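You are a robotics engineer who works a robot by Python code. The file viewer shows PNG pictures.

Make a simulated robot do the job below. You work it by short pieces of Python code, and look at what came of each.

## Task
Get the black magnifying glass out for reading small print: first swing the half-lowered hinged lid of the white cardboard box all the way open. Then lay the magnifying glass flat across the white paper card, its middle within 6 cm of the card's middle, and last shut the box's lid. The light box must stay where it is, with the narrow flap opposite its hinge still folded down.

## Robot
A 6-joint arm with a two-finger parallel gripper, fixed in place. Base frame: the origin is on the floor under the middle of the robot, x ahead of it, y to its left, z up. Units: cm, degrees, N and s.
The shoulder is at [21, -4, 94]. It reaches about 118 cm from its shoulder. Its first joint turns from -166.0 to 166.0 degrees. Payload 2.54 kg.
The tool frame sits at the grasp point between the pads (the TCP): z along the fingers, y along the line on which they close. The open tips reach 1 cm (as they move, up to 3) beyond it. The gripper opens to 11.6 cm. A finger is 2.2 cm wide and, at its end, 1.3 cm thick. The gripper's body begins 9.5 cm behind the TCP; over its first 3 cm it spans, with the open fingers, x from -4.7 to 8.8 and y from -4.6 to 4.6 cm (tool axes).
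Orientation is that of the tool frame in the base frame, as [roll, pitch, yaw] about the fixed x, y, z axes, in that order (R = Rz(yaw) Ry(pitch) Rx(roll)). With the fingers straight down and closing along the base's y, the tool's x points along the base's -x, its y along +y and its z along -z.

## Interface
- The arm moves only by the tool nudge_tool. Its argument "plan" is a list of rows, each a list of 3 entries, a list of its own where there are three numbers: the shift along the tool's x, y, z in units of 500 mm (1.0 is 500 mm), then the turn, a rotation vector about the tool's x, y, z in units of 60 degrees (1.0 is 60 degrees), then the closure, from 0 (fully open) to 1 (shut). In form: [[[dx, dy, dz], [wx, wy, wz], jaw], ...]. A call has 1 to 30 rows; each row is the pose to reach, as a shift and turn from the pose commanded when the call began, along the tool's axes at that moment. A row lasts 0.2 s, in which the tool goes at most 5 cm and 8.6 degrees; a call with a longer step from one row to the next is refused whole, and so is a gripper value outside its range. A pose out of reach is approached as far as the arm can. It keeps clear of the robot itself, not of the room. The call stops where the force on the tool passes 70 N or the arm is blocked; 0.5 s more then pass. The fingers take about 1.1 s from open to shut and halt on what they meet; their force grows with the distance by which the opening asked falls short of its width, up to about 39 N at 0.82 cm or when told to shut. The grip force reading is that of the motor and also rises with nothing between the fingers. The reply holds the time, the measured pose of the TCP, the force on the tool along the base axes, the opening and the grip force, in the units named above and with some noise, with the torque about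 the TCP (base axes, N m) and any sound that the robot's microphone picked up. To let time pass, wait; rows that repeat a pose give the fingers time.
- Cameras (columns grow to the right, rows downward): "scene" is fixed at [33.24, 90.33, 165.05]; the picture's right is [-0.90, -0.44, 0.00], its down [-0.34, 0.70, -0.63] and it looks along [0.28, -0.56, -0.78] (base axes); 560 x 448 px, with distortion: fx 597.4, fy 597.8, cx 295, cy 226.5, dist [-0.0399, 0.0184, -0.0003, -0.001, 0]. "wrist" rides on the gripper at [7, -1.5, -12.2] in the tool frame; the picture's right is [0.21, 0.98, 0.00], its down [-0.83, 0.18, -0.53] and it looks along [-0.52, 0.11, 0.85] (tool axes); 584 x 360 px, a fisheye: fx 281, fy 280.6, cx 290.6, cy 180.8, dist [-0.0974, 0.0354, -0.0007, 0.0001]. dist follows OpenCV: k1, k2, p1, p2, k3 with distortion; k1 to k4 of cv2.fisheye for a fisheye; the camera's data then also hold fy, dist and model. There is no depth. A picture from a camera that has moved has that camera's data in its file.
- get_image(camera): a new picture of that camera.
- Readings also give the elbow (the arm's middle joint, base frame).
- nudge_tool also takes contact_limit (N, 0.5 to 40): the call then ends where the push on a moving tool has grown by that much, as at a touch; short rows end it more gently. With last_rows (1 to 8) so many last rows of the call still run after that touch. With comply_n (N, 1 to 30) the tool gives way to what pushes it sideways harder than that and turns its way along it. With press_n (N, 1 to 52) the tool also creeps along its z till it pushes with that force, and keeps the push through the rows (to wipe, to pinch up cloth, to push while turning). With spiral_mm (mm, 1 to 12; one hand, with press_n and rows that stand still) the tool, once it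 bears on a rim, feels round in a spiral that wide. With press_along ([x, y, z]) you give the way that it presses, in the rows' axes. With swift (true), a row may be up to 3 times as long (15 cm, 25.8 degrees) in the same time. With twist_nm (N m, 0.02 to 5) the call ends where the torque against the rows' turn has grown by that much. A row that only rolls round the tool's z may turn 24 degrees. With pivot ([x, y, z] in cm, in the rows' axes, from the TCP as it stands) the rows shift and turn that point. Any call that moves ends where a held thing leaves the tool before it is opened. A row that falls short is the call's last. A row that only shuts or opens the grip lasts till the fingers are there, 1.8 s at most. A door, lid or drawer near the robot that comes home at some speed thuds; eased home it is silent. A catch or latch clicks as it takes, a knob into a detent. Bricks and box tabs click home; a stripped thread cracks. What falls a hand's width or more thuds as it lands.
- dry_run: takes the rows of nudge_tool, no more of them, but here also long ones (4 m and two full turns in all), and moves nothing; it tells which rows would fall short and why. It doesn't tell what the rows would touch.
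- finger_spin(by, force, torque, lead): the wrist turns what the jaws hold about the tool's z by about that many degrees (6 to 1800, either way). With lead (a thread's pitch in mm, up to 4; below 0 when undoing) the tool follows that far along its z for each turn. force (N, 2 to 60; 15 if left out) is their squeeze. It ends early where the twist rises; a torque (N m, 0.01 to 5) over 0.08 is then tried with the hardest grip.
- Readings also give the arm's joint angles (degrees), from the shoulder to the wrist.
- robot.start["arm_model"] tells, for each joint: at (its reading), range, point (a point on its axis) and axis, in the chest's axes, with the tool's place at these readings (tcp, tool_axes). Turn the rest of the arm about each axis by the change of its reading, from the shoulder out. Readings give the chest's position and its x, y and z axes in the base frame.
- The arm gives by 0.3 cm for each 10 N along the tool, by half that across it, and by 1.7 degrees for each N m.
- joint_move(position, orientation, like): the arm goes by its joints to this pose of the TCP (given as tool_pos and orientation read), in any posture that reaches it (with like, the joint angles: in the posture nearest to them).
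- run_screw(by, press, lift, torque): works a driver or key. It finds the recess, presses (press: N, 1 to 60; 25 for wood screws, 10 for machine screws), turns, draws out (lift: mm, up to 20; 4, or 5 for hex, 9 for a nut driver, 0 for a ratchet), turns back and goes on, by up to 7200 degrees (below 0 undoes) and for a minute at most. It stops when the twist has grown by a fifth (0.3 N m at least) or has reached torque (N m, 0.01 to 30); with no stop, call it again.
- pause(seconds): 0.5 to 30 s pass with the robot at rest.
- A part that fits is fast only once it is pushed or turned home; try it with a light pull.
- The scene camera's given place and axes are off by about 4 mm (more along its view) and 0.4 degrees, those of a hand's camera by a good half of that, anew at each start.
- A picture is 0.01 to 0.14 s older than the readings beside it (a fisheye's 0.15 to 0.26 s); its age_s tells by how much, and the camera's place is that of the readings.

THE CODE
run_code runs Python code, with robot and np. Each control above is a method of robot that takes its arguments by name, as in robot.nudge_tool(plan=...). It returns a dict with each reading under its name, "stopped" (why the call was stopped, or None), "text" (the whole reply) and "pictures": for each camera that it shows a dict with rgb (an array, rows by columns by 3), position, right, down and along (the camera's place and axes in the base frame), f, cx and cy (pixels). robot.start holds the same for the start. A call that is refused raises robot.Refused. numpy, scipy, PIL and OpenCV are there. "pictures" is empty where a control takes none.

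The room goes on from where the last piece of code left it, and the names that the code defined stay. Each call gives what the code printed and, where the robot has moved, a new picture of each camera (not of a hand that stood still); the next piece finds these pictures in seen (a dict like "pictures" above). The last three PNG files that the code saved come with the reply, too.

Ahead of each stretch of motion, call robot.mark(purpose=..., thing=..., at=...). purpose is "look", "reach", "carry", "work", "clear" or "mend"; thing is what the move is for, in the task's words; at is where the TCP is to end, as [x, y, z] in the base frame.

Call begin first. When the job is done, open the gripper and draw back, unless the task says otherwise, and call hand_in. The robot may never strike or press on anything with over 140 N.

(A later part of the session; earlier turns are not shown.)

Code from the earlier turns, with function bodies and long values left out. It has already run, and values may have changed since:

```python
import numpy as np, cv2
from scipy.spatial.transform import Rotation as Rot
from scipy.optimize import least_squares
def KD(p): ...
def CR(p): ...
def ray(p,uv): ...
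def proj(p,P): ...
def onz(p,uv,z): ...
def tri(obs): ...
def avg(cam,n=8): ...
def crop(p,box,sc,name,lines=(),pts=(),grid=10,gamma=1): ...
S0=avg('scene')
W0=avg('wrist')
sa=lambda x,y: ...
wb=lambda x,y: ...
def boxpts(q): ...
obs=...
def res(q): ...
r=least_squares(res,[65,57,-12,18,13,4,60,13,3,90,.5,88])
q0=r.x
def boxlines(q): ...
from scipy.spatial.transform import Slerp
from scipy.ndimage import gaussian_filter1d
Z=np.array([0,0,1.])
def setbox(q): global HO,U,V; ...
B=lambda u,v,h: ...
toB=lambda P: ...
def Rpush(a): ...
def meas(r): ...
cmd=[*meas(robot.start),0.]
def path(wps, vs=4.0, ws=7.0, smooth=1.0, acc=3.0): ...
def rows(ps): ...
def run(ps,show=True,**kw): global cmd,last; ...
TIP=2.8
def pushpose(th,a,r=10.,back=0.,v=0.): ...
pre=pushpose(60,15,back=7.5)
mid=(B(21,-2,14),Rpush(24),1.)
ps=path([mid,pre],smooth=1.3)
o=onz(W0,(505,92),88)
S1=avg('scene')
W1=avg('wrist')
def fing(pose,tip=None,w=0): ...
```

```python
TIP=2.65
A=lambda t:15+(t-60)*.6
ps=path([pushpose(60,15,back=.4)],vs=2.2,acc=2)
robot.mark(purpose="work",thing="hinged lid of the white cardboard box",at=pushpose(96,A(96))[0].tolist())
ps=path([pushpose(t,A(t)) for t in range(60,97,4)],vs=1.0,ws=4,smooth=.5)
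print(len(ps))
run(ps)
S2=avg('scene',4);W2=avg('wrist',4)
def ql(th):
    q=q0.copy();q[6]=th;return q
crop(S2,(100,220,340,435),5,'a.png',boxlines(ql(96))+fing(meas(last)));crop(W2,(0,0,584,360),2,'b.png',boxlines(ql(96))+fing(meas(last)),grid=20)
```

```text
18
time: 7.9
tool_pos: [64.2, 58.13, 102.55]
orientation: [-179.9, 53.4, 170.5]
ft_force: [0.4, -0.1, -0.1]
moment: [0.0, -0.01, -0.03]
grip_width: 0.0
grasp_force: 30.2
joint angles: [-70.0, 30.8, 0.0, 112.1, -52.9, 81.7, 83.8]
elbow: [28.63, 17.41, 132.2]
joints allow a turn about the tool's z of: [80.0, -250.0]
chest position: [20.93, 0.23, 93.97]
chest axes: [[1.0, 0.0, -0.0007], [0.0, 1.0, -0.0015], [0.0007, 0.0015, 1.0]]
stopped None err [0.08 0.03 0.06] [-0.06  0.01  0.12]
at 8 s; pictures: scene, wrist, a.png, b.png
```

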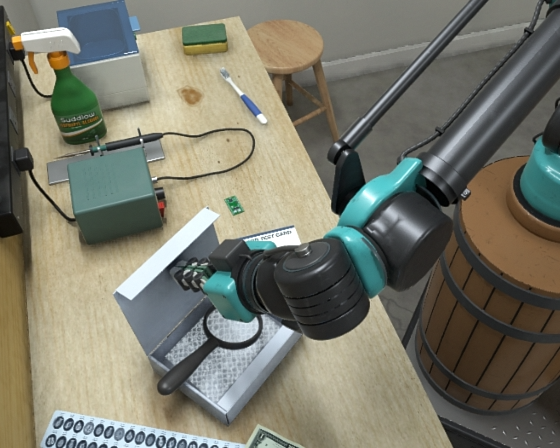

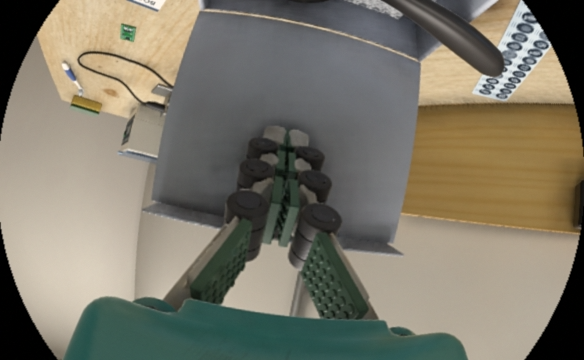

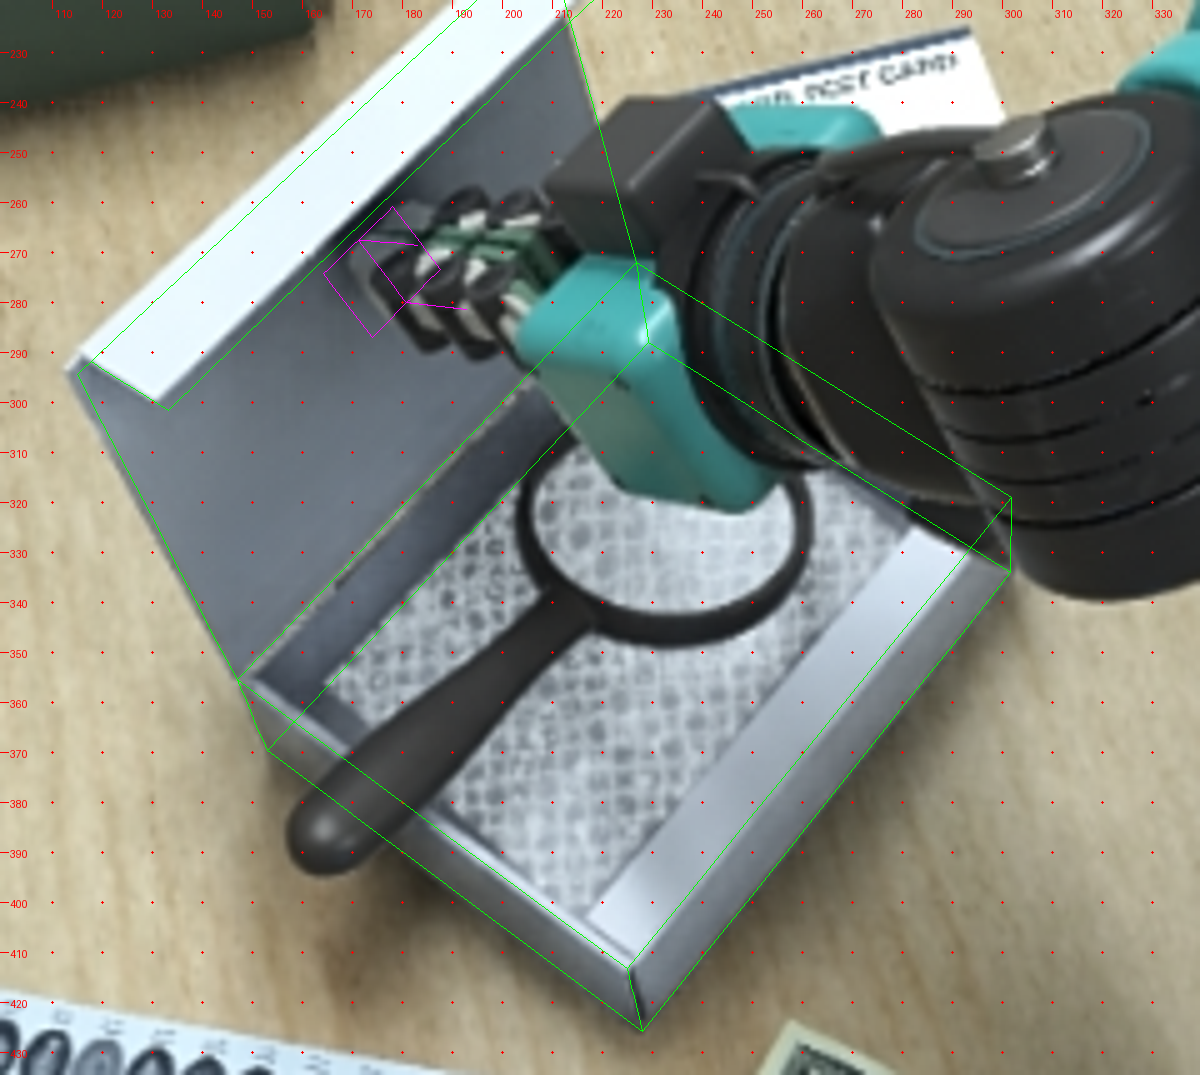

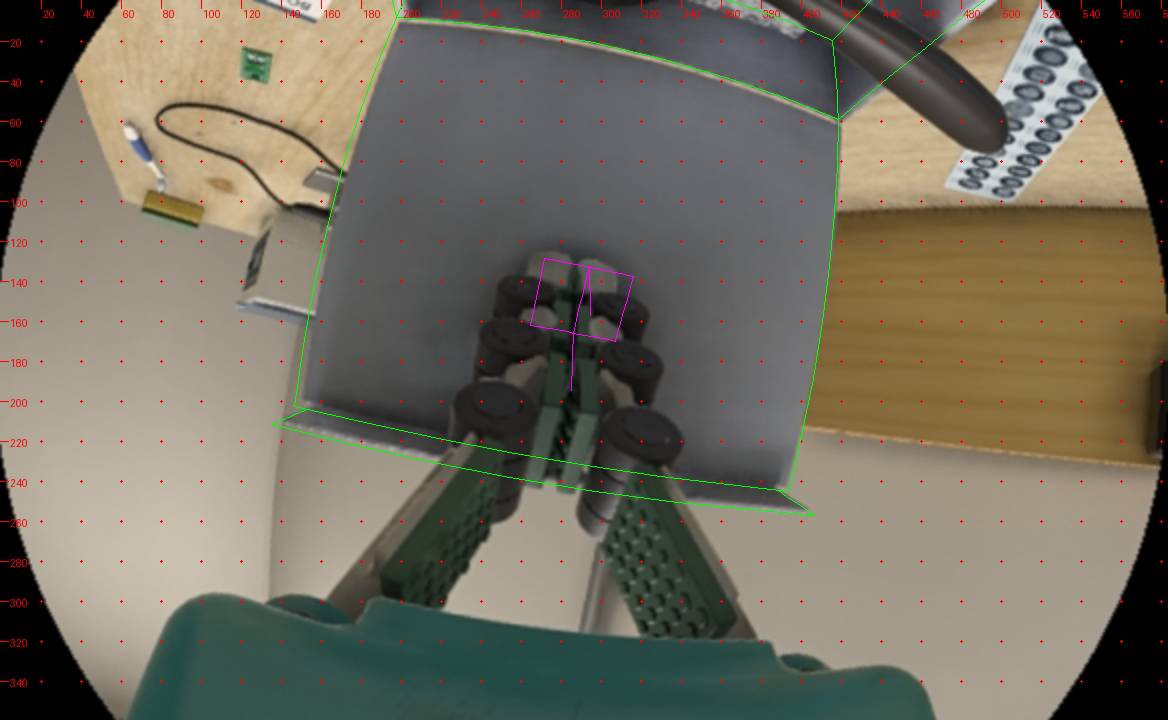

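```python
def gray(p): return cv2.cvtColor(p['rgb'],cv2.COLOR_RGB2GRAY).astype(np.float32)
def shift(ref,p,box,m=16):
    x0,y0,x1,y1=box; k=4
    T=cv2.resize(gray(ref)[y0:y1,x0:x1],None,fx=k,fy=k,interpolation=cv2.INTER_CUBIC)
    I=cv2.resize(gray(p)[y0-m:y1+m,x0-m:x1+m],None,fx=k,fy=k,interpolation=cv2.INTER_CUBIC)
    c=cv2.matchTemplate(I,T,cv2.TM_CCOEFF_NORMED);_,mx,_,l=cv2.minMaxLoc(c)
    return np.array(l)/k-m,mx
PB=(204,394,242,429)
print(shift(S0,S2,PB))
th=96
for t in [104,112,122,132,142,152]:
    robot.mark(purpose="work",thing="hinged lid of the white cardboard box",at=pushpose(t,A(t))[0].tolist())
    r=run(path([pushpose(x,A(x)) for x in np.linspace(th,t,4)[1:]],vs=1.0,ws=4,smooth=.3,acc=1.5),show=False); th=t
    p=r['pictures'].get('scene') or robot.get_image(camera='scene')['pictures']['scene']
    d,c=shift(S2,p,PB); print(t,r['time'],r['ft_force'],r['moment'],d,c)
    if np.linalg.norm(d)>0.7 or c<.9 or r['stopped']: break
S3=avg('scene',4);W3=avg('wrist',4)
crop(S3,(60,190,320,435),4,'a.png',boxlines(ql(th))+fing(meas(last)));crop(W3,(0,0,584,360),2,'b.png',boxlines(ql(th))+fing(meas(last)),grid=20)
```

```text
(array([-0.25, -0.25]), 0.8879722356796265)
104 9.0 [-0.1, -0.7, 0.6] [-0.01, 0.0, 0.02] [0. 0.] 0.9831115007400513
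112 10.1 [0.3, -0.2, 0.4] [0.0, -0.01, 0.02] [0. 0.] 0.96968674659729
122 11.4 [0.3, -0.2, -0.5] [0.02, 0.0, 0.0] [0. 0.] 0.9894152879714966
132 12.6 [0.3, 1.3, -0.5] [-0.04, 0.01, 0.0] [0. 0.] 0.9748746156692505
142 13.9 [0.5, 0.7, 0.2] [0.03, 0.01, 0.04] [0. 0.] 0.9477927684783936
152 15.1 [0.2, 0.0, -0.2] [0.01, -0.03, 0.02] [0. 0.] 0.9547608494758606
at 15 s; pictures: scene, wrist, a.png, b.png
```

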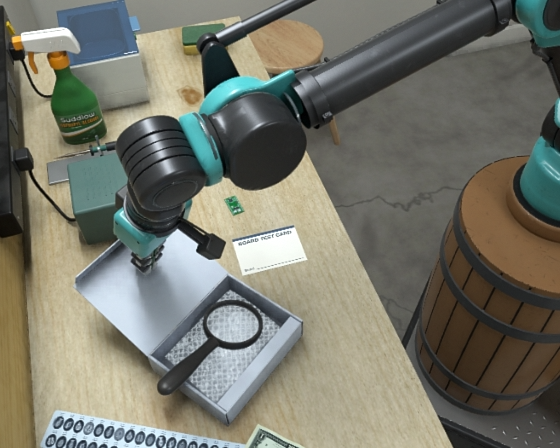

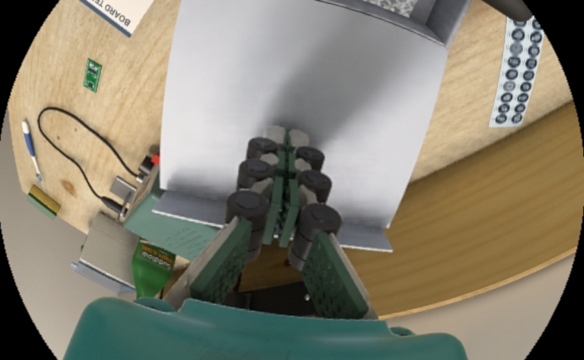

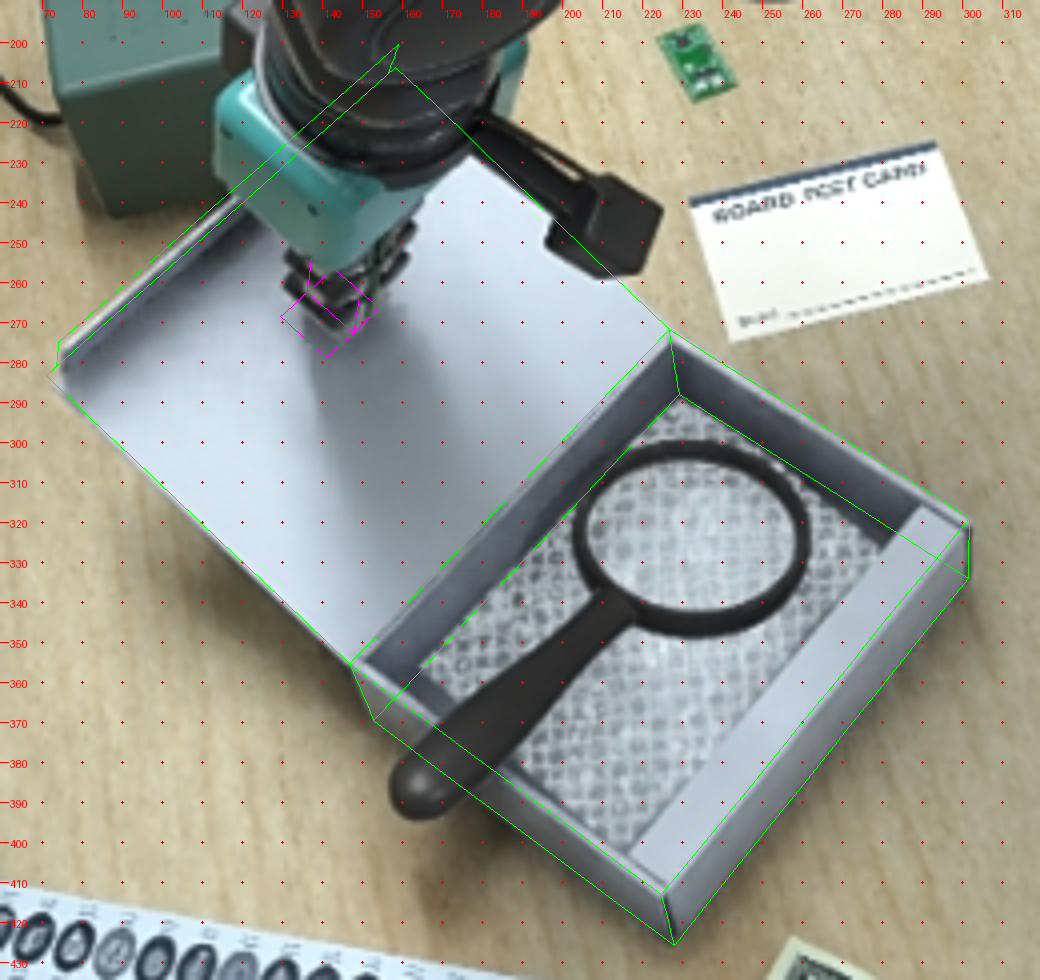

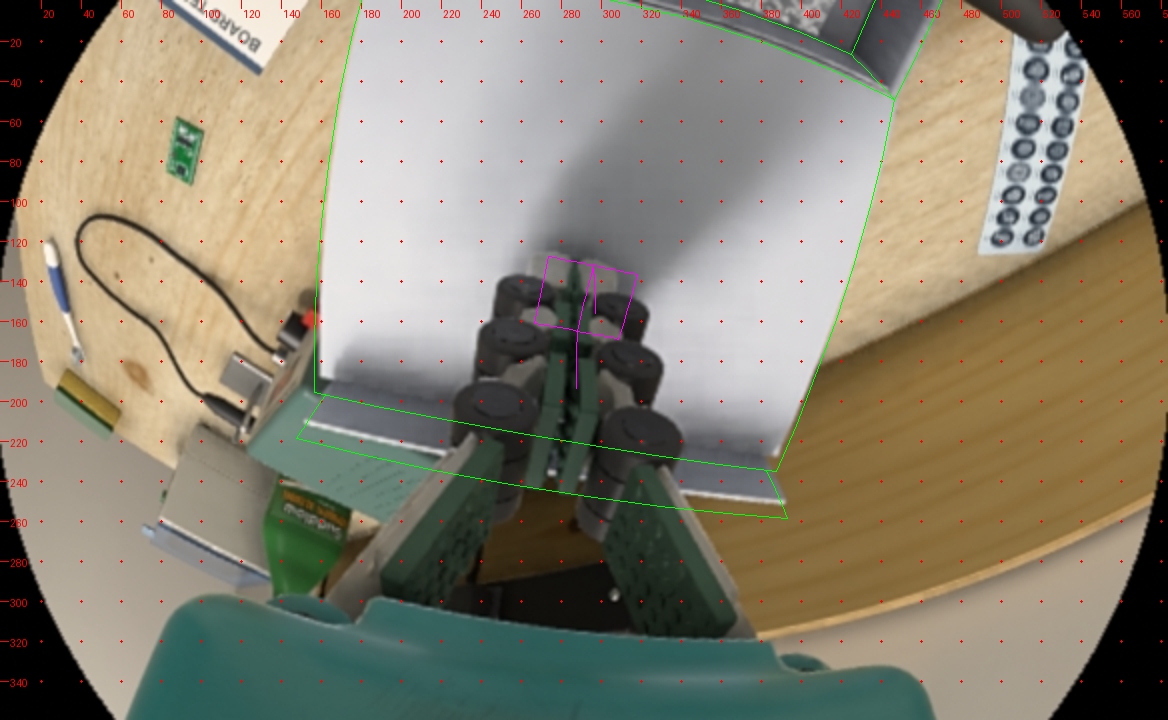

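```python
A=lambda t:min(15+(t-60)*.6,90)
for t in [162,172,182]:
    robot.mark(purpose="work",thing="hinged lid of the white cardboard box",at=pushpose(t,A(t))[0].tolist())
    r=run(path([pushpose(x,A(x)) for x in np.linspace(th,t,4)[1:]],vs=1.0,ws=4,smooth=.3,acc=1.5),show=False); th=t
    p=r['pictures'].get('scene') or robot.get_image(camera='scene')['pictures']['scene']
    d,c=shift(S3,p,PB); print(t,r['time'],r['ft_force'],r['moment'],d,c)
    if np.linalg.norm(d)>0.7 or c<.9 or r['stopped']: break
S4=avg('scene',4);W4=avg('wrist',4)
crop(S4,(60,190,320,435),4,'a.png',boxlines(ql(th))+fing(meas(last)));crop(W4,(0,0,584,360),2,'b.png',boxlines(ql(th))+fing(meas(last)),grid=20)
```

```text
162 16.4 [0.1, -0.6, 0.3] [0.02, -0.07, -0.03] [0. 0.] 0.9959158897399902
172 17.6 [0.0, 0.4, 0.3] [0.03, 0.05, 0.0] [-6.5 -9. ] 0.8634228706359863
at 18 s; pictures: scene, wrist, a.png, b.png
```

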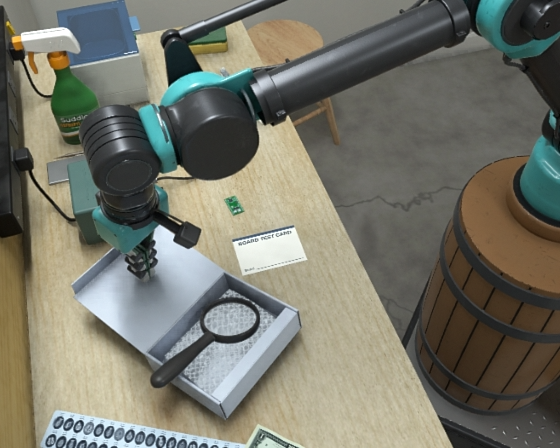

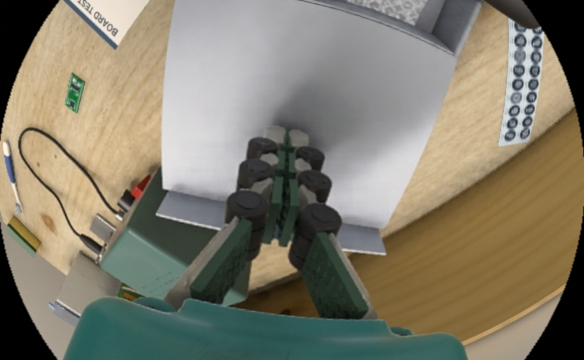

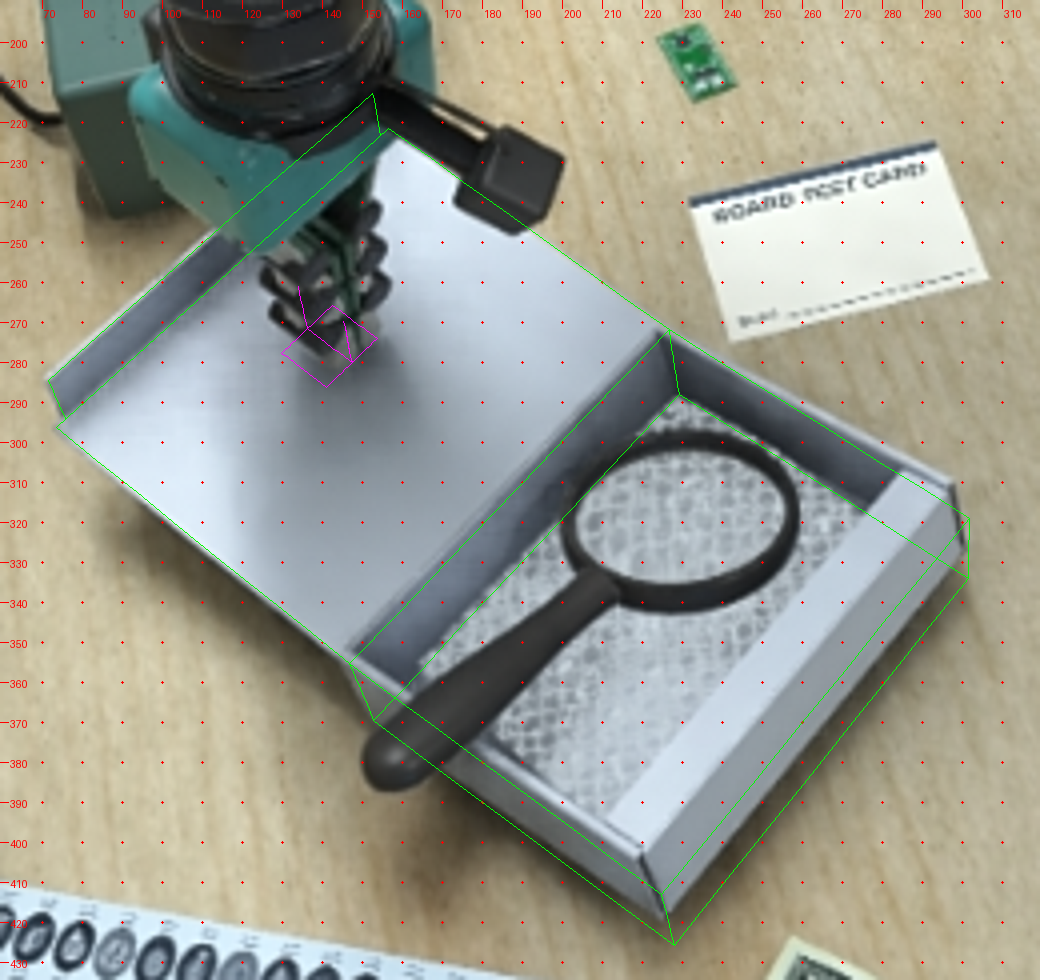

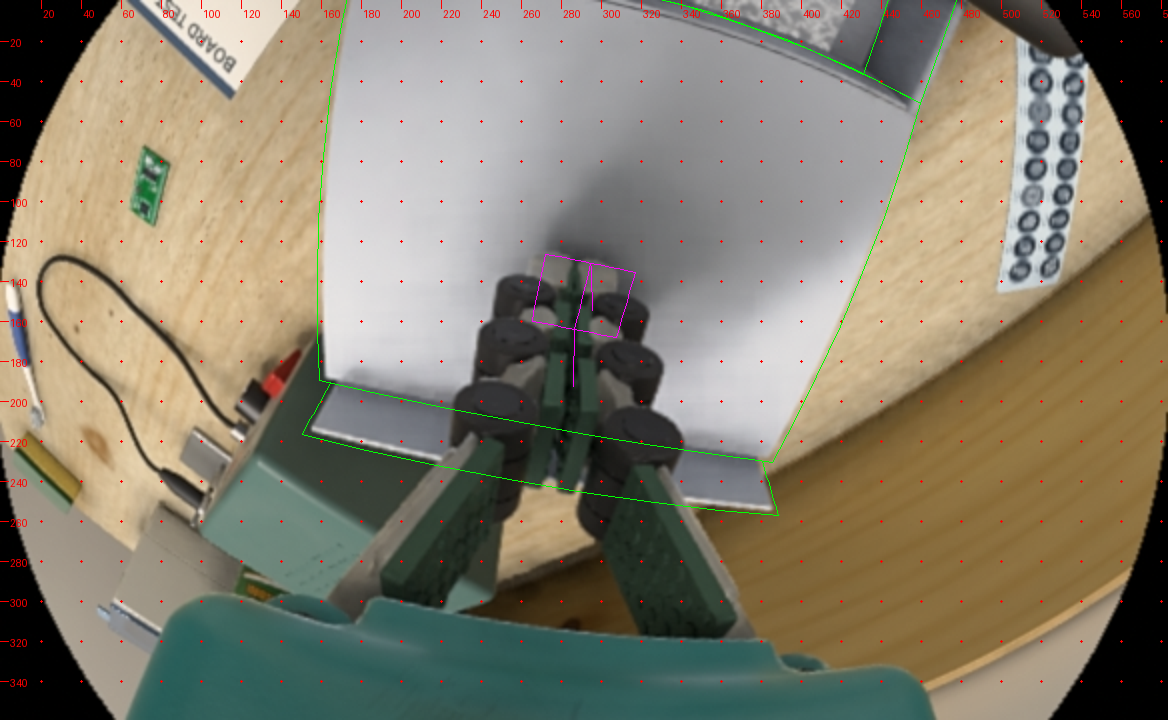

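```python
E,e=tri([(S3,(164.3,387)),(W1,(416.5,80)),(W2,(487,59))]);print('end',E,toB(E),e)
N,e=tri([(S3,(213,341)),(W1,(323,27))]);print('neck',N,toB(N),e)
C,e=tri([(S3,(232.3,324)),(W0,(365,207.5))]);print('ring',C,toB(C),e)
ax=(E-C)/np.linalg.norm(E-C);print(ax,np.degrees(np.arcsin(ax[2])),np.linalg.norm(E-C))
def glines(C,ax,roll=0,R=4.2,t=.5,Lh=16,n=None):
    if n is None:
        s=np.cross(ax,Z);s/=np.linalg.norm(s);s=Rot.from_rotvec(ax*np.radians(roll)).apply(s);n=np.cross(s,ax)
    else: s=np.cross(ax,n)
    a=np.linspace(0,2*np.pi,40)[:,None]
    L=[(C+R*(np.cos(a)*ax+np.sin(a)*s)+k*t*n,'yellow') for k in(-1,1)]
    L+=[([C+R*ax,C+Lh*ax],'yellow')]
    for d,r in((4.8,.8),(8,.9),(11,1.1),(Lh-1.1,1.05)): L+=[(C+d*ax+r*(np.cos(a)*n+np.sin(a)*s),'yellow')]
    return L
Lh=np.linalg.norm(E-C)+1
G=glines(C,ax,Lh=Lh)
crop(S3,(140,280,290,410),7,'a.png',G);crop(W1,(220,0,460,110),5,'b.png',G,gamma=.6);crop(W2,(340,0,540,110),5,'c.png',G,gamma=.6)
card=[onz(S3,uv,87.7) for uv in[(231,238.5),(293.5,224),(306.5,258.5),(241.5,274.5)]];print(card,np.mean(card,0))
print('pcb',onz(S3,(233,205),87.7),'edge',onz(S3,(320,187),87.7),onz(S3,(410,370),87.7),'cord',onz(S3,(240,168),87.7),onz(S3,(190,178),87.7))
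```

```text
end [62.01 69.14 93.64] [ 5.68 10.53  1.79] [np.float64(0.19518246891242327), np.float64(0.17263660571422215), np.float64(0.12191299350270297)]
neck [60.52 59.94 91.58] [ 5.6   1.21 -0.27] [np.float64(0.19988008490810857), np.float64(0.19988008490812206)]
ring [60.05 55.92 89.96] [ 5.38 -2.83 -1.89] [np.float64(0.059758451491923804), np.float64(0.05975845149189913)]
[0.14 0.95 0.27] 15.378527726768347 13.858056243561542
[array([68.9 , 41.18, 87.7 ]), array([61.05, 33.95, 87.7 ]), array([56.07, 39.4 , 87.7 ]), array([63.88, 46.64, 87.7 ])] [62.47 40.29 87.7 ]
pcb [72.21 34.73 87.7 ] edge [60.55 24.39 87.7 ] [34.83 50.4  87.7 ] cord [75.46 26.49 87.7 ] [82.26 32.56 87.7 ]
at 18 s; pictures: a.png, b.png, c.png
```

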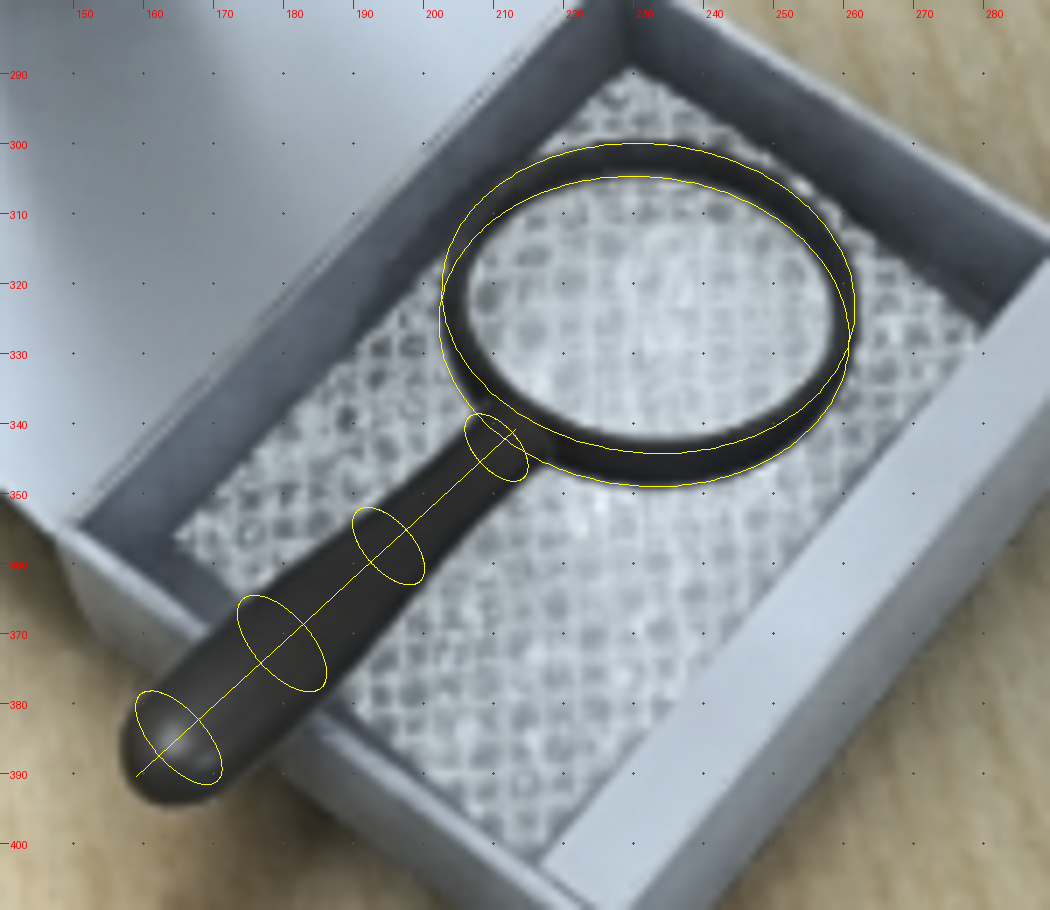

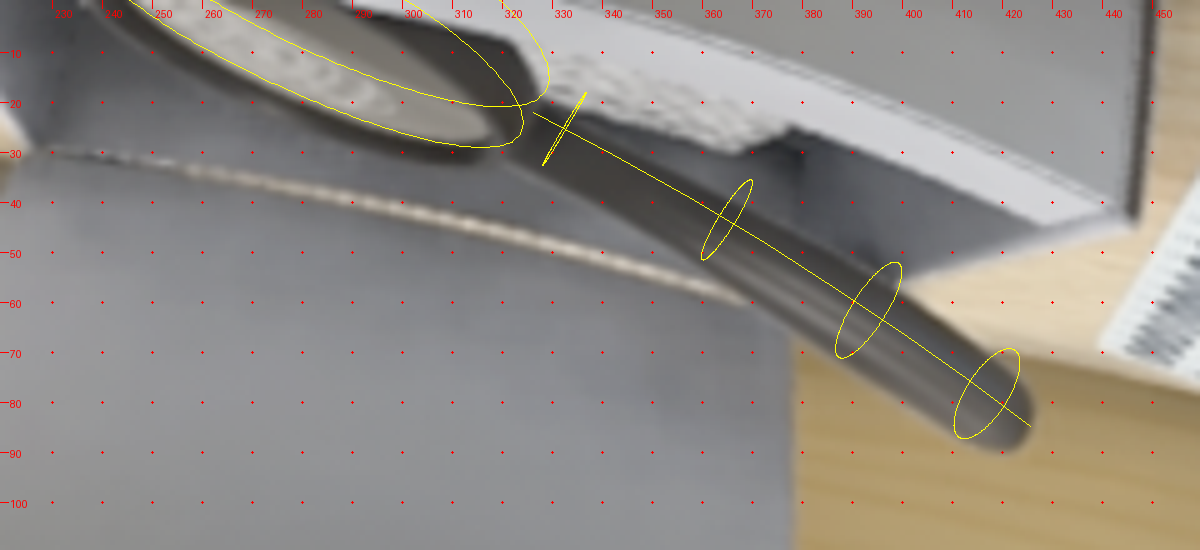

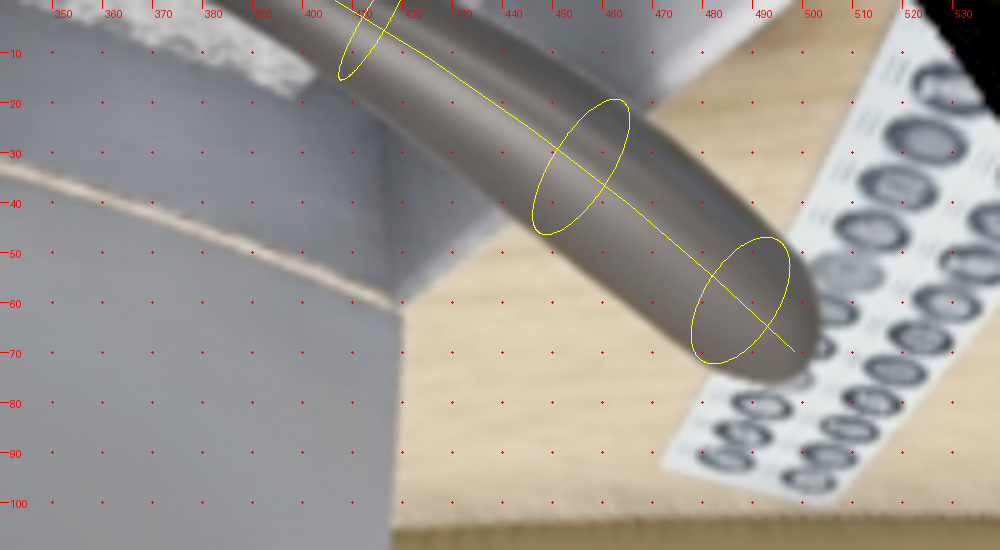

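```python
r=robot.get_image(camera='wrist');print(r['text'],[k for k in r])
```

```text
taken ['stopped', 'text', 'taken', 'pictures']
at 18 s; pictures: none, as the robot has not moved
```

```python
import inspect
def path(wps,vs=4.,ws=7.,smooth=1.0,acc=3.):
    W=[tuple(cmd)]+list(wps)
    d=[max(np.linalg.norm(b[0]-a[0])/(b[3] if len(b)>3 else vs),np.degrees((a[1].inv()*b[1]).magnitude())/ws,1e-3) for a,b in zip(W,W[1:])]
    s=np.r_[0,np.cumsum(d)]; N=600; t=np.linspace(0,s[-1],N)
    P=np.array([np.interp(t,s,[w[0][k] for w in W]) for k in range(3)]).T
    J=np.interp(t,s,[w[2] for w in W])
    Q=Slerp(s,Rot.concatenate([w[1] for w in W]))(np.clip(t,0,s[-1])).as_quat()
    for i in range(1,N):
        if Q[i]@Q[i-1]<0: Q[i]*=-1
    X=np.c_[P,Q,J]
    if smooth:
        E=np.r_[2*X[0]-X[:0:-1],X,2*X[-1]-X[-2::-1]]
        X=gaussian_filter1d(E,min(smooth*N/s[-1],N/4.5),axis=0)[N-1:2*N-1]
    S=s[-1]; ta=min(acc,np.sqrt(S*acc)); vm=ta/acc; T=S/vm+ta; n=max(int(np.ceil(T)),1)
    out=[]
    for k in range(1,n+1):
        tt=T*k/n
        ss=.5*vm/ta*tt**2 if tt<ta else (S-.5*vm/ta*(T-tt)**2 if tt>T-ta else .5*vm*ta+vm*(tt-ta))
        x=np.array([np.interp(ss,t,X[:,j]) for j in range(8)])
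        out.append((x[:3],Rot.from_quat(x[3:7]),float(np.clip(x[7],0,1))))
    return out
def Rxz(x,z):
    z=np.array(z,float)/np.linalg.norm(z); x=np.array(x,float); x=x-z*(x@z); x/=np.linalg.norm(x); return Rot.from_matrix(np.array([x,np.cross(z,x),z]).T)
Cg=C+[0,0,.15]; ax=(E-Cg)/np.linalg.norm(E-Cg)
n=Z-ax*ax[2];n/=np.linalg.norm(n)
Rg=Rxz(ax,-n); Pg=Cg+6.7*ax+1.9*n; jw=lambda w:1-w/11.6
d=(5.75*U+9.9*Z)/11.45
Rm=Slerp([0,1],Rot.concatenate([cmd[1],Rg]))
wps=[(cmd[0]+2.2*d,cmd[1],1.,.6),(cmd[0]+6.5*d,Rm(.25),.9),(Pg+7.5*n-2*U,Rm(.9),jw(5.)),(Pg+5*n,Rg,jw(5.),2.)]
ps=path(wps,acc=2)
print(len(ps),Pg)
for p,R,j in ps: print(toB(p+R.apply([0,0,3])),round(j,2))
t=robot.dry_run(plan=rows(ps+[(Pg,Rg,.5)]))['text'];print(t)
assert 'every row is in reach' in t
robot.mark(purpose="reach",thing="black magnifying glass",at=Pg.tolist())
run(ps)
S5=avg('scene',4);W5=avg('wrist',4)
print(shift(S3,S5,PB))
G=glines(Cg,ax,R=4.1,Lh=15.1)
crop(S5,(60,190,320,435),4,'a.png',boxlines(ql(165))+G);crop(W5,(0,0,584,360),2,'b.png',boxlines(ql(165))+G+fing(meas(last),3,last['grip_width']),grid=20)
```

```text
19 [60.93 61.85 93.66]
[-8.79  0.    1.02] 1.0
[-8.56  0.    1.41] 1.0
[-8.25  0.    1.94] 1.0
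[-7.89  0.    2.54] 1.0
[-7.4   0.01  3.33] 0.98
[-6.76  0.04  4.32] 0.96
[-6.02  0.09  5.33] 0.93
[-5.17  0.18  6.06] 0.89
[-4.2   0.34  6.35] 0.86
[-3.15  0.53  6.38] 0.82
[-2.09  0.74  6.35] 0.78
[-1.03  0.96  6.3 ] 0.74
[0.01 1.17 6.26] 0.7
[1.06 1.39 6.22] 0.66
[2.09 1.62 6.13] 0.62
[3.16 1.89 5.81] 0.59
[4.3  2.24 4.99] 0.58
[5.2  2.54 4.07] 0.57
[5.5  2.65 3.74] 0.57
every row is in reach
time: 21.9
tool_pos: [60.69, 60.39, 98.47]
orientation: [179.8, -14.8, 81.8]
ft_force: [0.5, 0.6, -0.7]
moment: [0.01, -0.01, 0.01]
grip_width: 5.03
grasp_force: 0.1
joint angles: [-56.4, 29.2, 0.0, 105.4, 6.2, 76.5, 154.0]
elbow: [33.31, 14.27, 132.68]
joints allow a turn about the tool's z of: [10.0, -320.0]
chest position: [20.94, 0.22, 93.96]
chest axes: [[1.0, 0.0, -0.0007], [0.0, 1.0, -0.0014], [0.0007, 0.0014, 1.0]]
stopped None err [-0.05 -0.2  -0.02] [-0.01 -0.19  0.16]
(array([0., 0.]), 0.9933512210845947)
at 22 s; pictures: scene, wrist, a.png, b.png
```

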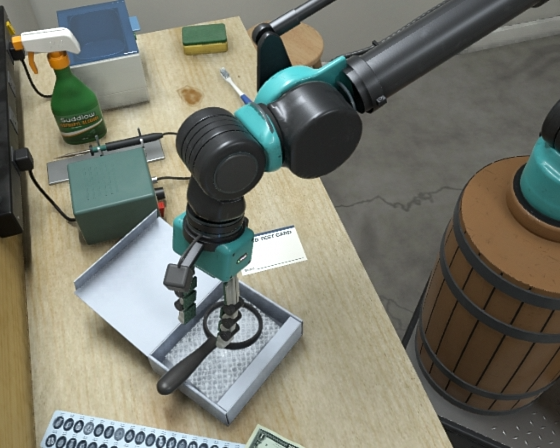

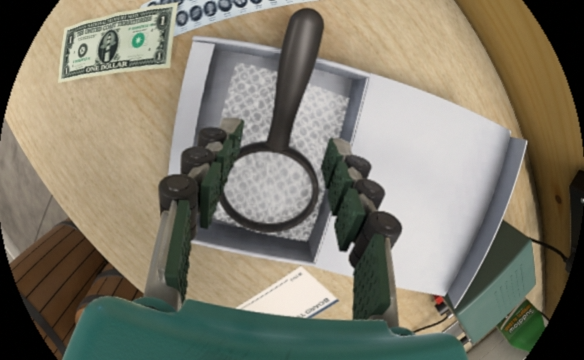

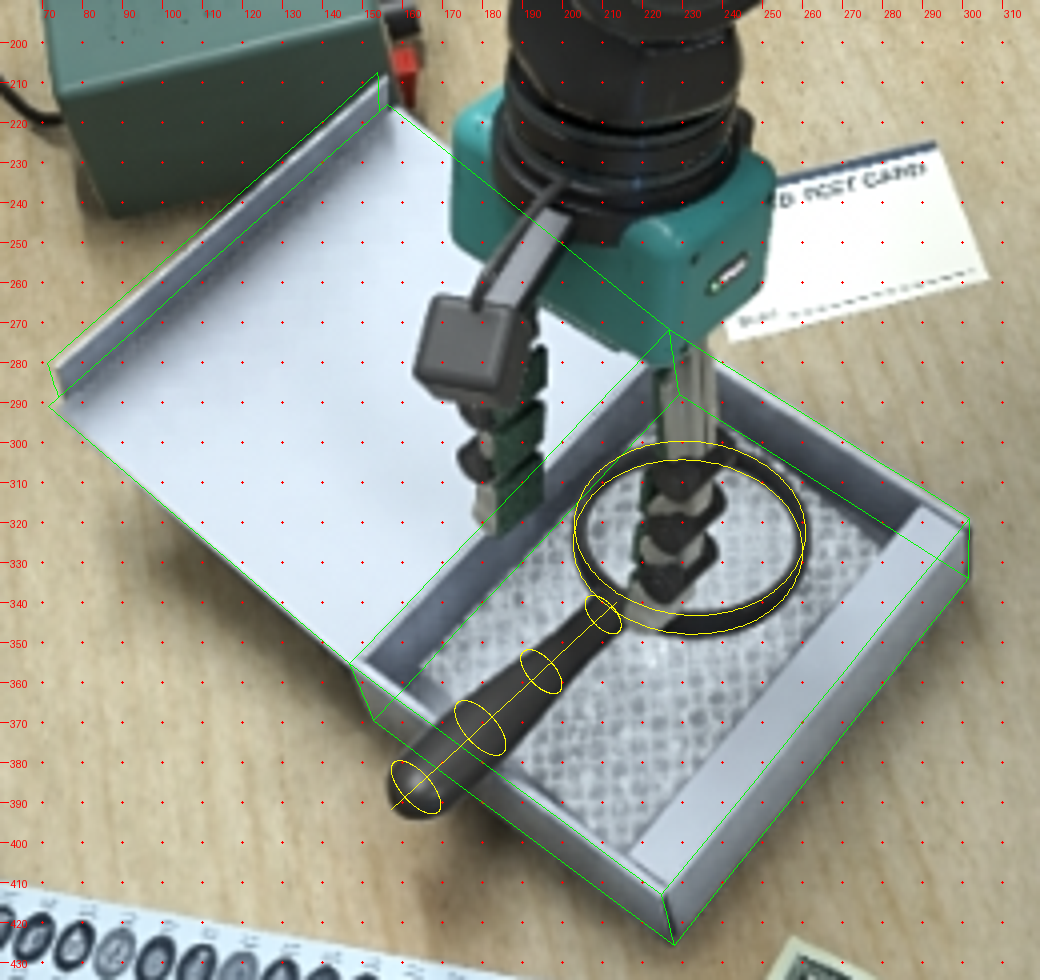

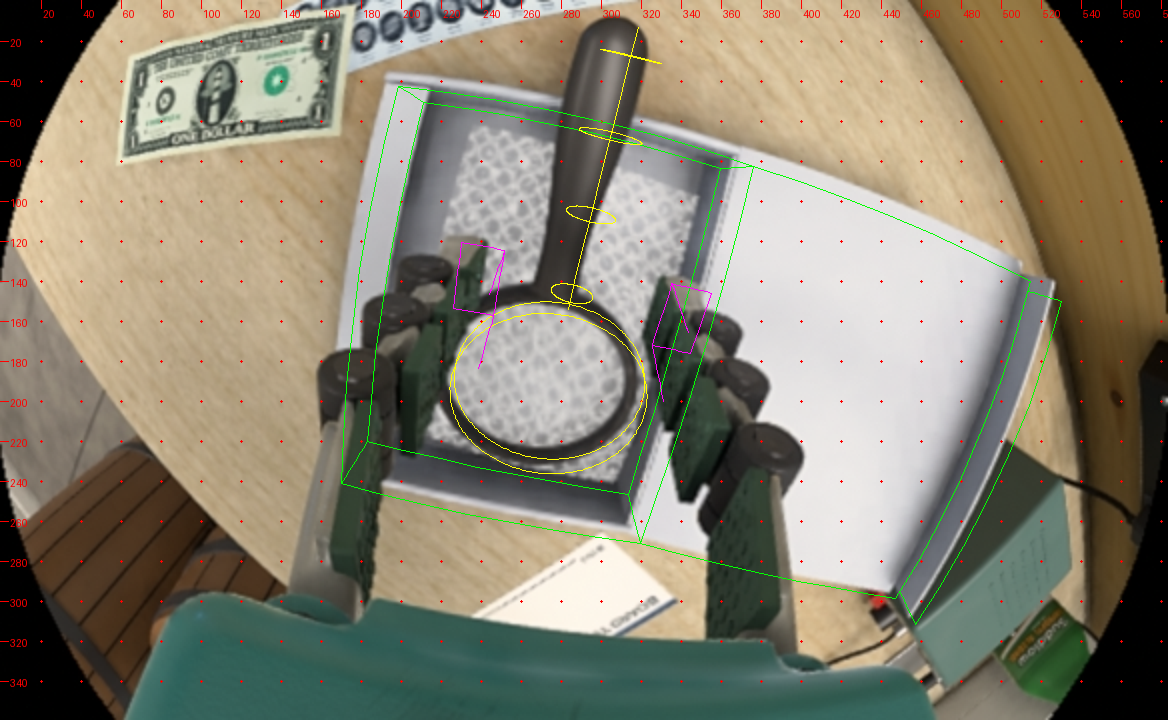

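```python
crop(W5,(150,0,380,290),4,'a.png');crop(W5,(340,50,550,330),4,'b.png');crop(W1,(160,0,460,200),4,'c.png')
```

```text
at 22 s; pictures: a.png, b.png, c.png
```

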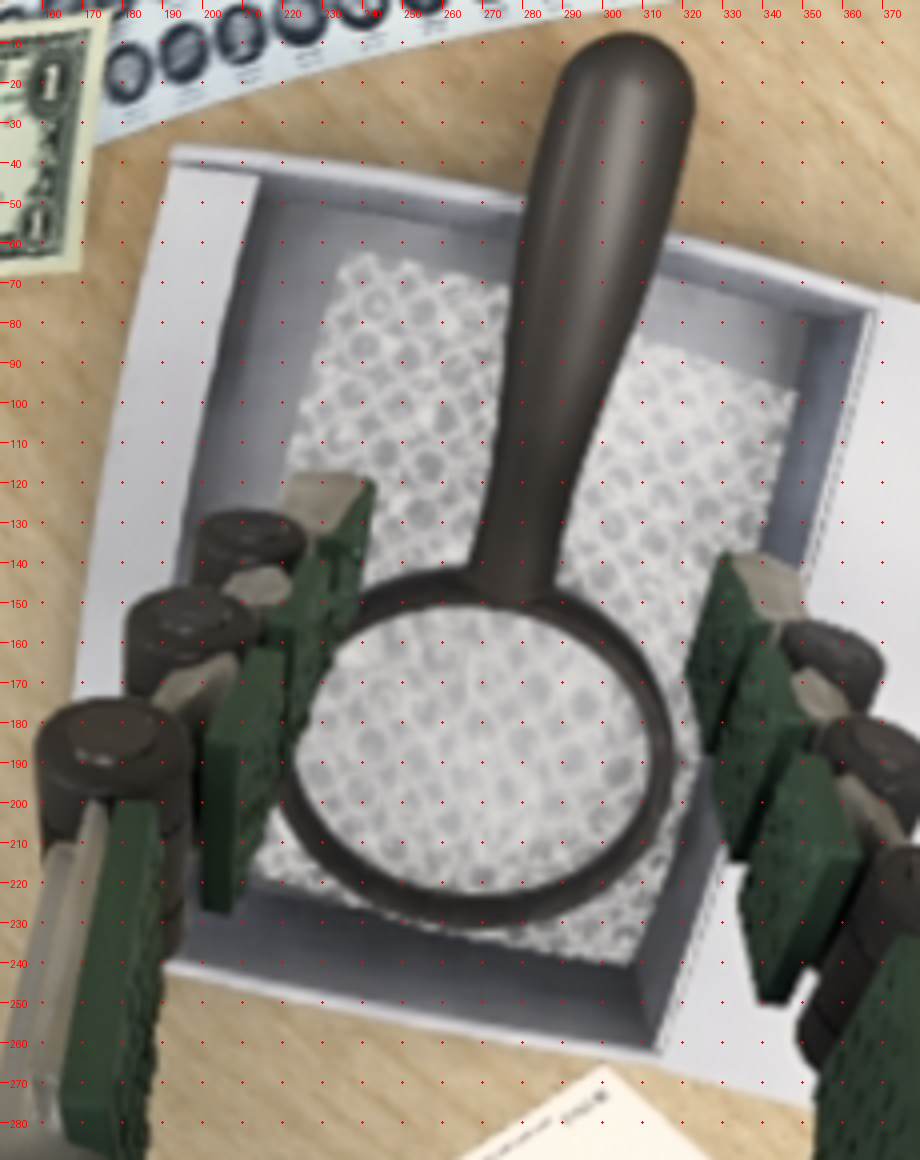

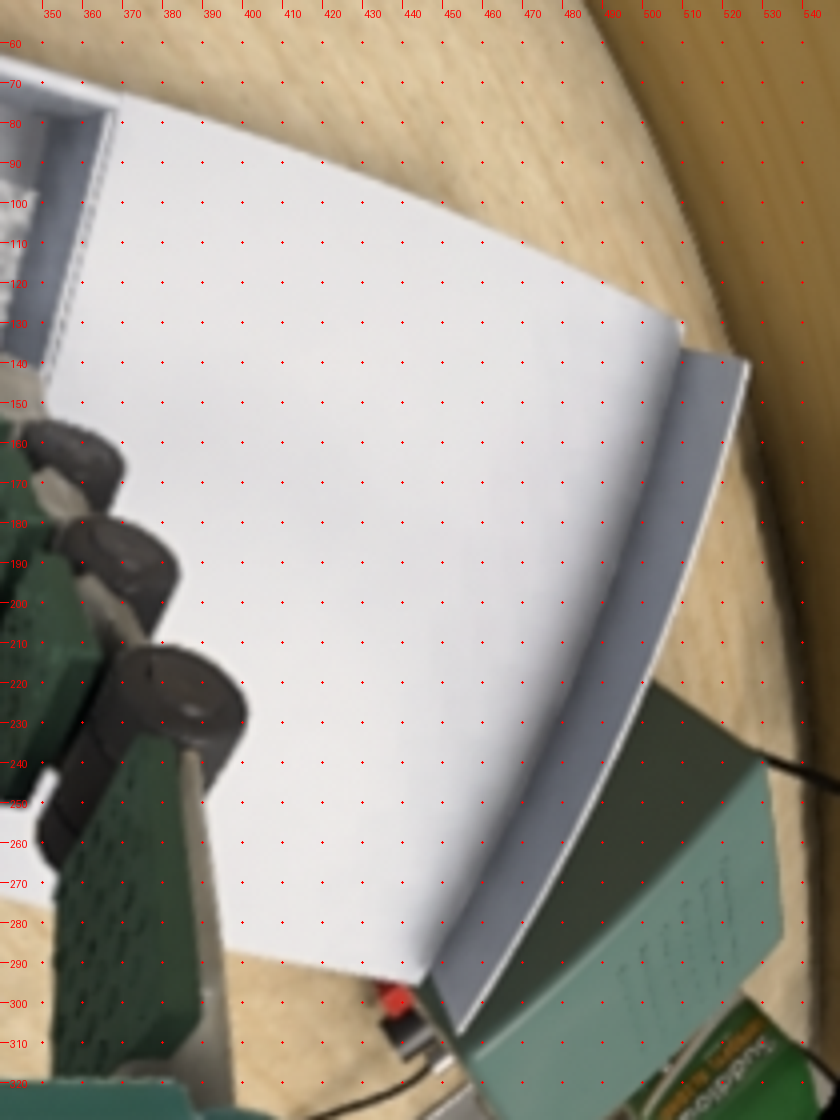

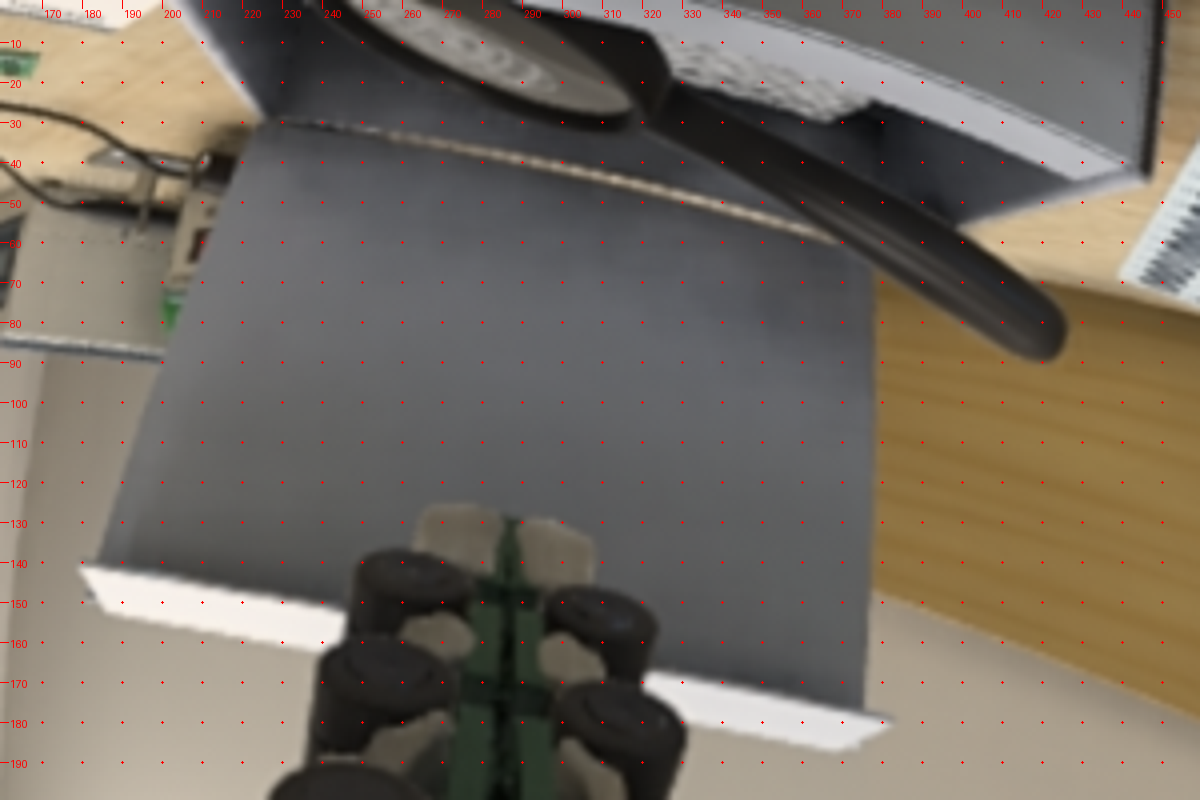

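```python
def corr(p,c):
    q=dict(p); M=CR(p); q['position']=p['position']+M@c[:3]; M=M@Rot.from_rotvec(np.radians(c[3:])).as_matrix()
    q['right'],q['down'],q['along']=M.T; return q
P_={'S0':(S0,0),'W0':(W0,0),'S1':(S1,0),'W1':(W1,0),'S2':(S2,1),'W2':(W2,1),'S3':(S3,2),'W3':(W3,2),'S5':(S5,3),'W5':(W5,3)}
O=[('S0' if p is S0 else 'W0',k,uv) for p,k,uv in obs]
O+=[('W1','btm',(224,30)),('W1','ftp',(448,44.5)),('W1','fem',(179,140)),('W1','fep',(383,180)),('W1','frm',(186,152)),('W1','frp',(371,187.5)),
('W2','btm',(200,9)),('W2','btp',(419.5,61)),('W2','fem',(141.5,209.5)),('W2','fep',(404,253)),('S2','lcp',(112.5,293.5)),('S2','fep',(131,299.5)),
('W3','btp',(446,45)),('W3','lcm',(160,188)),('W3','lcp',(388,227)),('W3','fem',(152,210)),('W3','fep',(393,251)),('S3','lcp',(71,283)),('S3','fep',(74.5,276)),
('W5','ftp',(192,35.5)),('W5','btp',(369,73)),('W5','btm',(315,266)),('W5','lcp',(510.5,130)),('W5','fep',(527,139.5)),('W5','fem',(454.5,308)),('W5','lcm',(444,295.5)),
('S5','lcp',(71.5,291.5)),('S5','fep',(73,281.5)),('S5','fem',(155.5,207.5)),('S5','btm',(227,272)),
('S3','E',(164.3,387)),('W1','E',(416.8,79.8)),('W2','E',(487,59.5)),('W5','E',(305.5,25.5)),
('S3','C',(232.3,324)),('W0','C',(365,207.5)),('W5','C',(267.5,188)),
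('S3','k0',(231,238.5)),('S3','k1',(293.5,224)),('S3','k2',(306.5,258.5)),('S3','k3',(241.5,274.5)),
('W0','k1',wb(88,352)),('W0','k0',wb(245,552)),('W0','k2',wb(270,258)),('W0','k3',wb(418,472)),('W5','k3',(301,266)),('W5','k0',(338,299.5)),('W3','k0',(130,37))]
pose1=(np.array([50.79,60.37,102.16]),Rot.from_euler('xyz',[179.7,74.7,169.8],degrees=True)); pose5=meas(last)
O+=[('W1','t1',(287.5,128)),('S1','t1b',(255,316)),('W5','t5a',(243.5,119.5)),('W5','t5b',(329,137))]
def unpack(x):
    return x[:12],x[12:15],x[15:21],x[21:27],x[27:30],x[30:33],x[33:41].reshape(4,2),x[41:45]
def res(x,show=False):
    q,ths,cw,cs,E_,C_,K,tp=unpack(x); out=[]
    cams={k:corr(p,cw if k[0]=='W' else cs) for k,(p,i) in P_.items()}
    M=[]
    for t in [q[6],*ths]:
        qq=q.copy();qq[6]=t;P=boxpts(qq);P['E']=E_;P['C']=C_
        for i in range(4):P['k%d'%i]=np.r_[K[i],q[11]+.03]
        P['t1']=pose1[0]+pose1[1].apply([tp[2],tp[3],tp[0]]);P['t1b']=pose1[0]+pose1[1].apply([-tp[2],tp[3],tp[0]])
        P['t5a']=pose5[0]+pose5[1].apply([tp[2],tp[3]-2.52,tp[1]]);P['t5b']=pose5[0]+pose5[1].apply([tp[2],tp[3]+2.52,tp[1]])
        M.append(P)
    for c,k,uv in O:
        e=proj(cams[c],M[P_[c][1]][k])[0]-uv
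        if show and np.abs(e).max()>1.5: print(c,k,e)
        out.append(e/(0.7 if c[0]=='S' else 1. if c=='W0' else 1.6))
    out+=[cw[:3]/.25,cw[3:]/.25,cs[:3]/[.4,.4,.7],cs[3:]/.4,(tp-[2.7,3,1.1,0])/[.3,.15,.05,.15]]
    return np.concatenate(out)
x0=np.r_[q0,97,153,166,np.zeros(12),E,C,np.array(card)[:,:2].ravel(),2.7,3,1.1,0]
r=least_squares(res,x0,loss='soft_l1');res(r.x,True)
q1,ths,cw,cs,E1,C1,K1,tp=unpack(r.x)
for a in unpack(r.x):print(a)
def ql(th):
    q=q1.copy();q[6]=th;return q
ax1=(E1-C1)/np.linalg.norm(E1-C1);print(ax1,np.degrees(np.arcsin(ax1[2])))
G=glines(C1,ax1,R=4.1,Lh=np.linalg.norm(E1-C1)+1.1)
crop(corr(S5,cs),(60,190,320,435),4,'a.png',boxlines(ql(ths[2]))+G+fing(pose5,tp[1],5.03));crop(corr(W5,cw),(0,0,584,360),2,'b.png',boxlines(ql(ths[2]))+G+fing(pose5,tp[1],5.03),grid=20)
crop(corr(W1,cw),(160,0,460,200),4,'c.png',boxlines(q1)+G)
```

```text
W0 lcm [ 1.66 -0.03]
W1 frp [-0.65 -1.58]
W2 btm [-1.94  0.45]
W2 fem [-1.58  0.56]
W2 fep [-0.95  1.91]
W3 btp [2.33 1.09]
S3 lcp [0.19 1.65]
W5 btm [-1.71 -0.24]
W5 E [ 0.25 -3.26]
W5 t5b [-1.71 -0.09]
[65.55 58.3  -9.44 16.68 13.5   4.25 60.55 13.84  2.68 90.14  0.47 87.98]
[ 98.17 154.56 164.81]
[ 0.38  0.38 -0.23  0.32  0.11 -0.06]
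[-0.15 -0.08  0.22 -0.21 -0.08 -0.41]
[61.81 69.57 93.75]
[59.92 56.39 90.16]
[[68.73 41.93]
 [61.04 34.67]
 [56.07 40.  ]
 [63.74 47.21]]
[ 2.71  2.99  1.11 -0.06]
[0.14 0.96 0.26] 15.093895818374149
at 22 s; pictures: a.png, b.png, c.png
```

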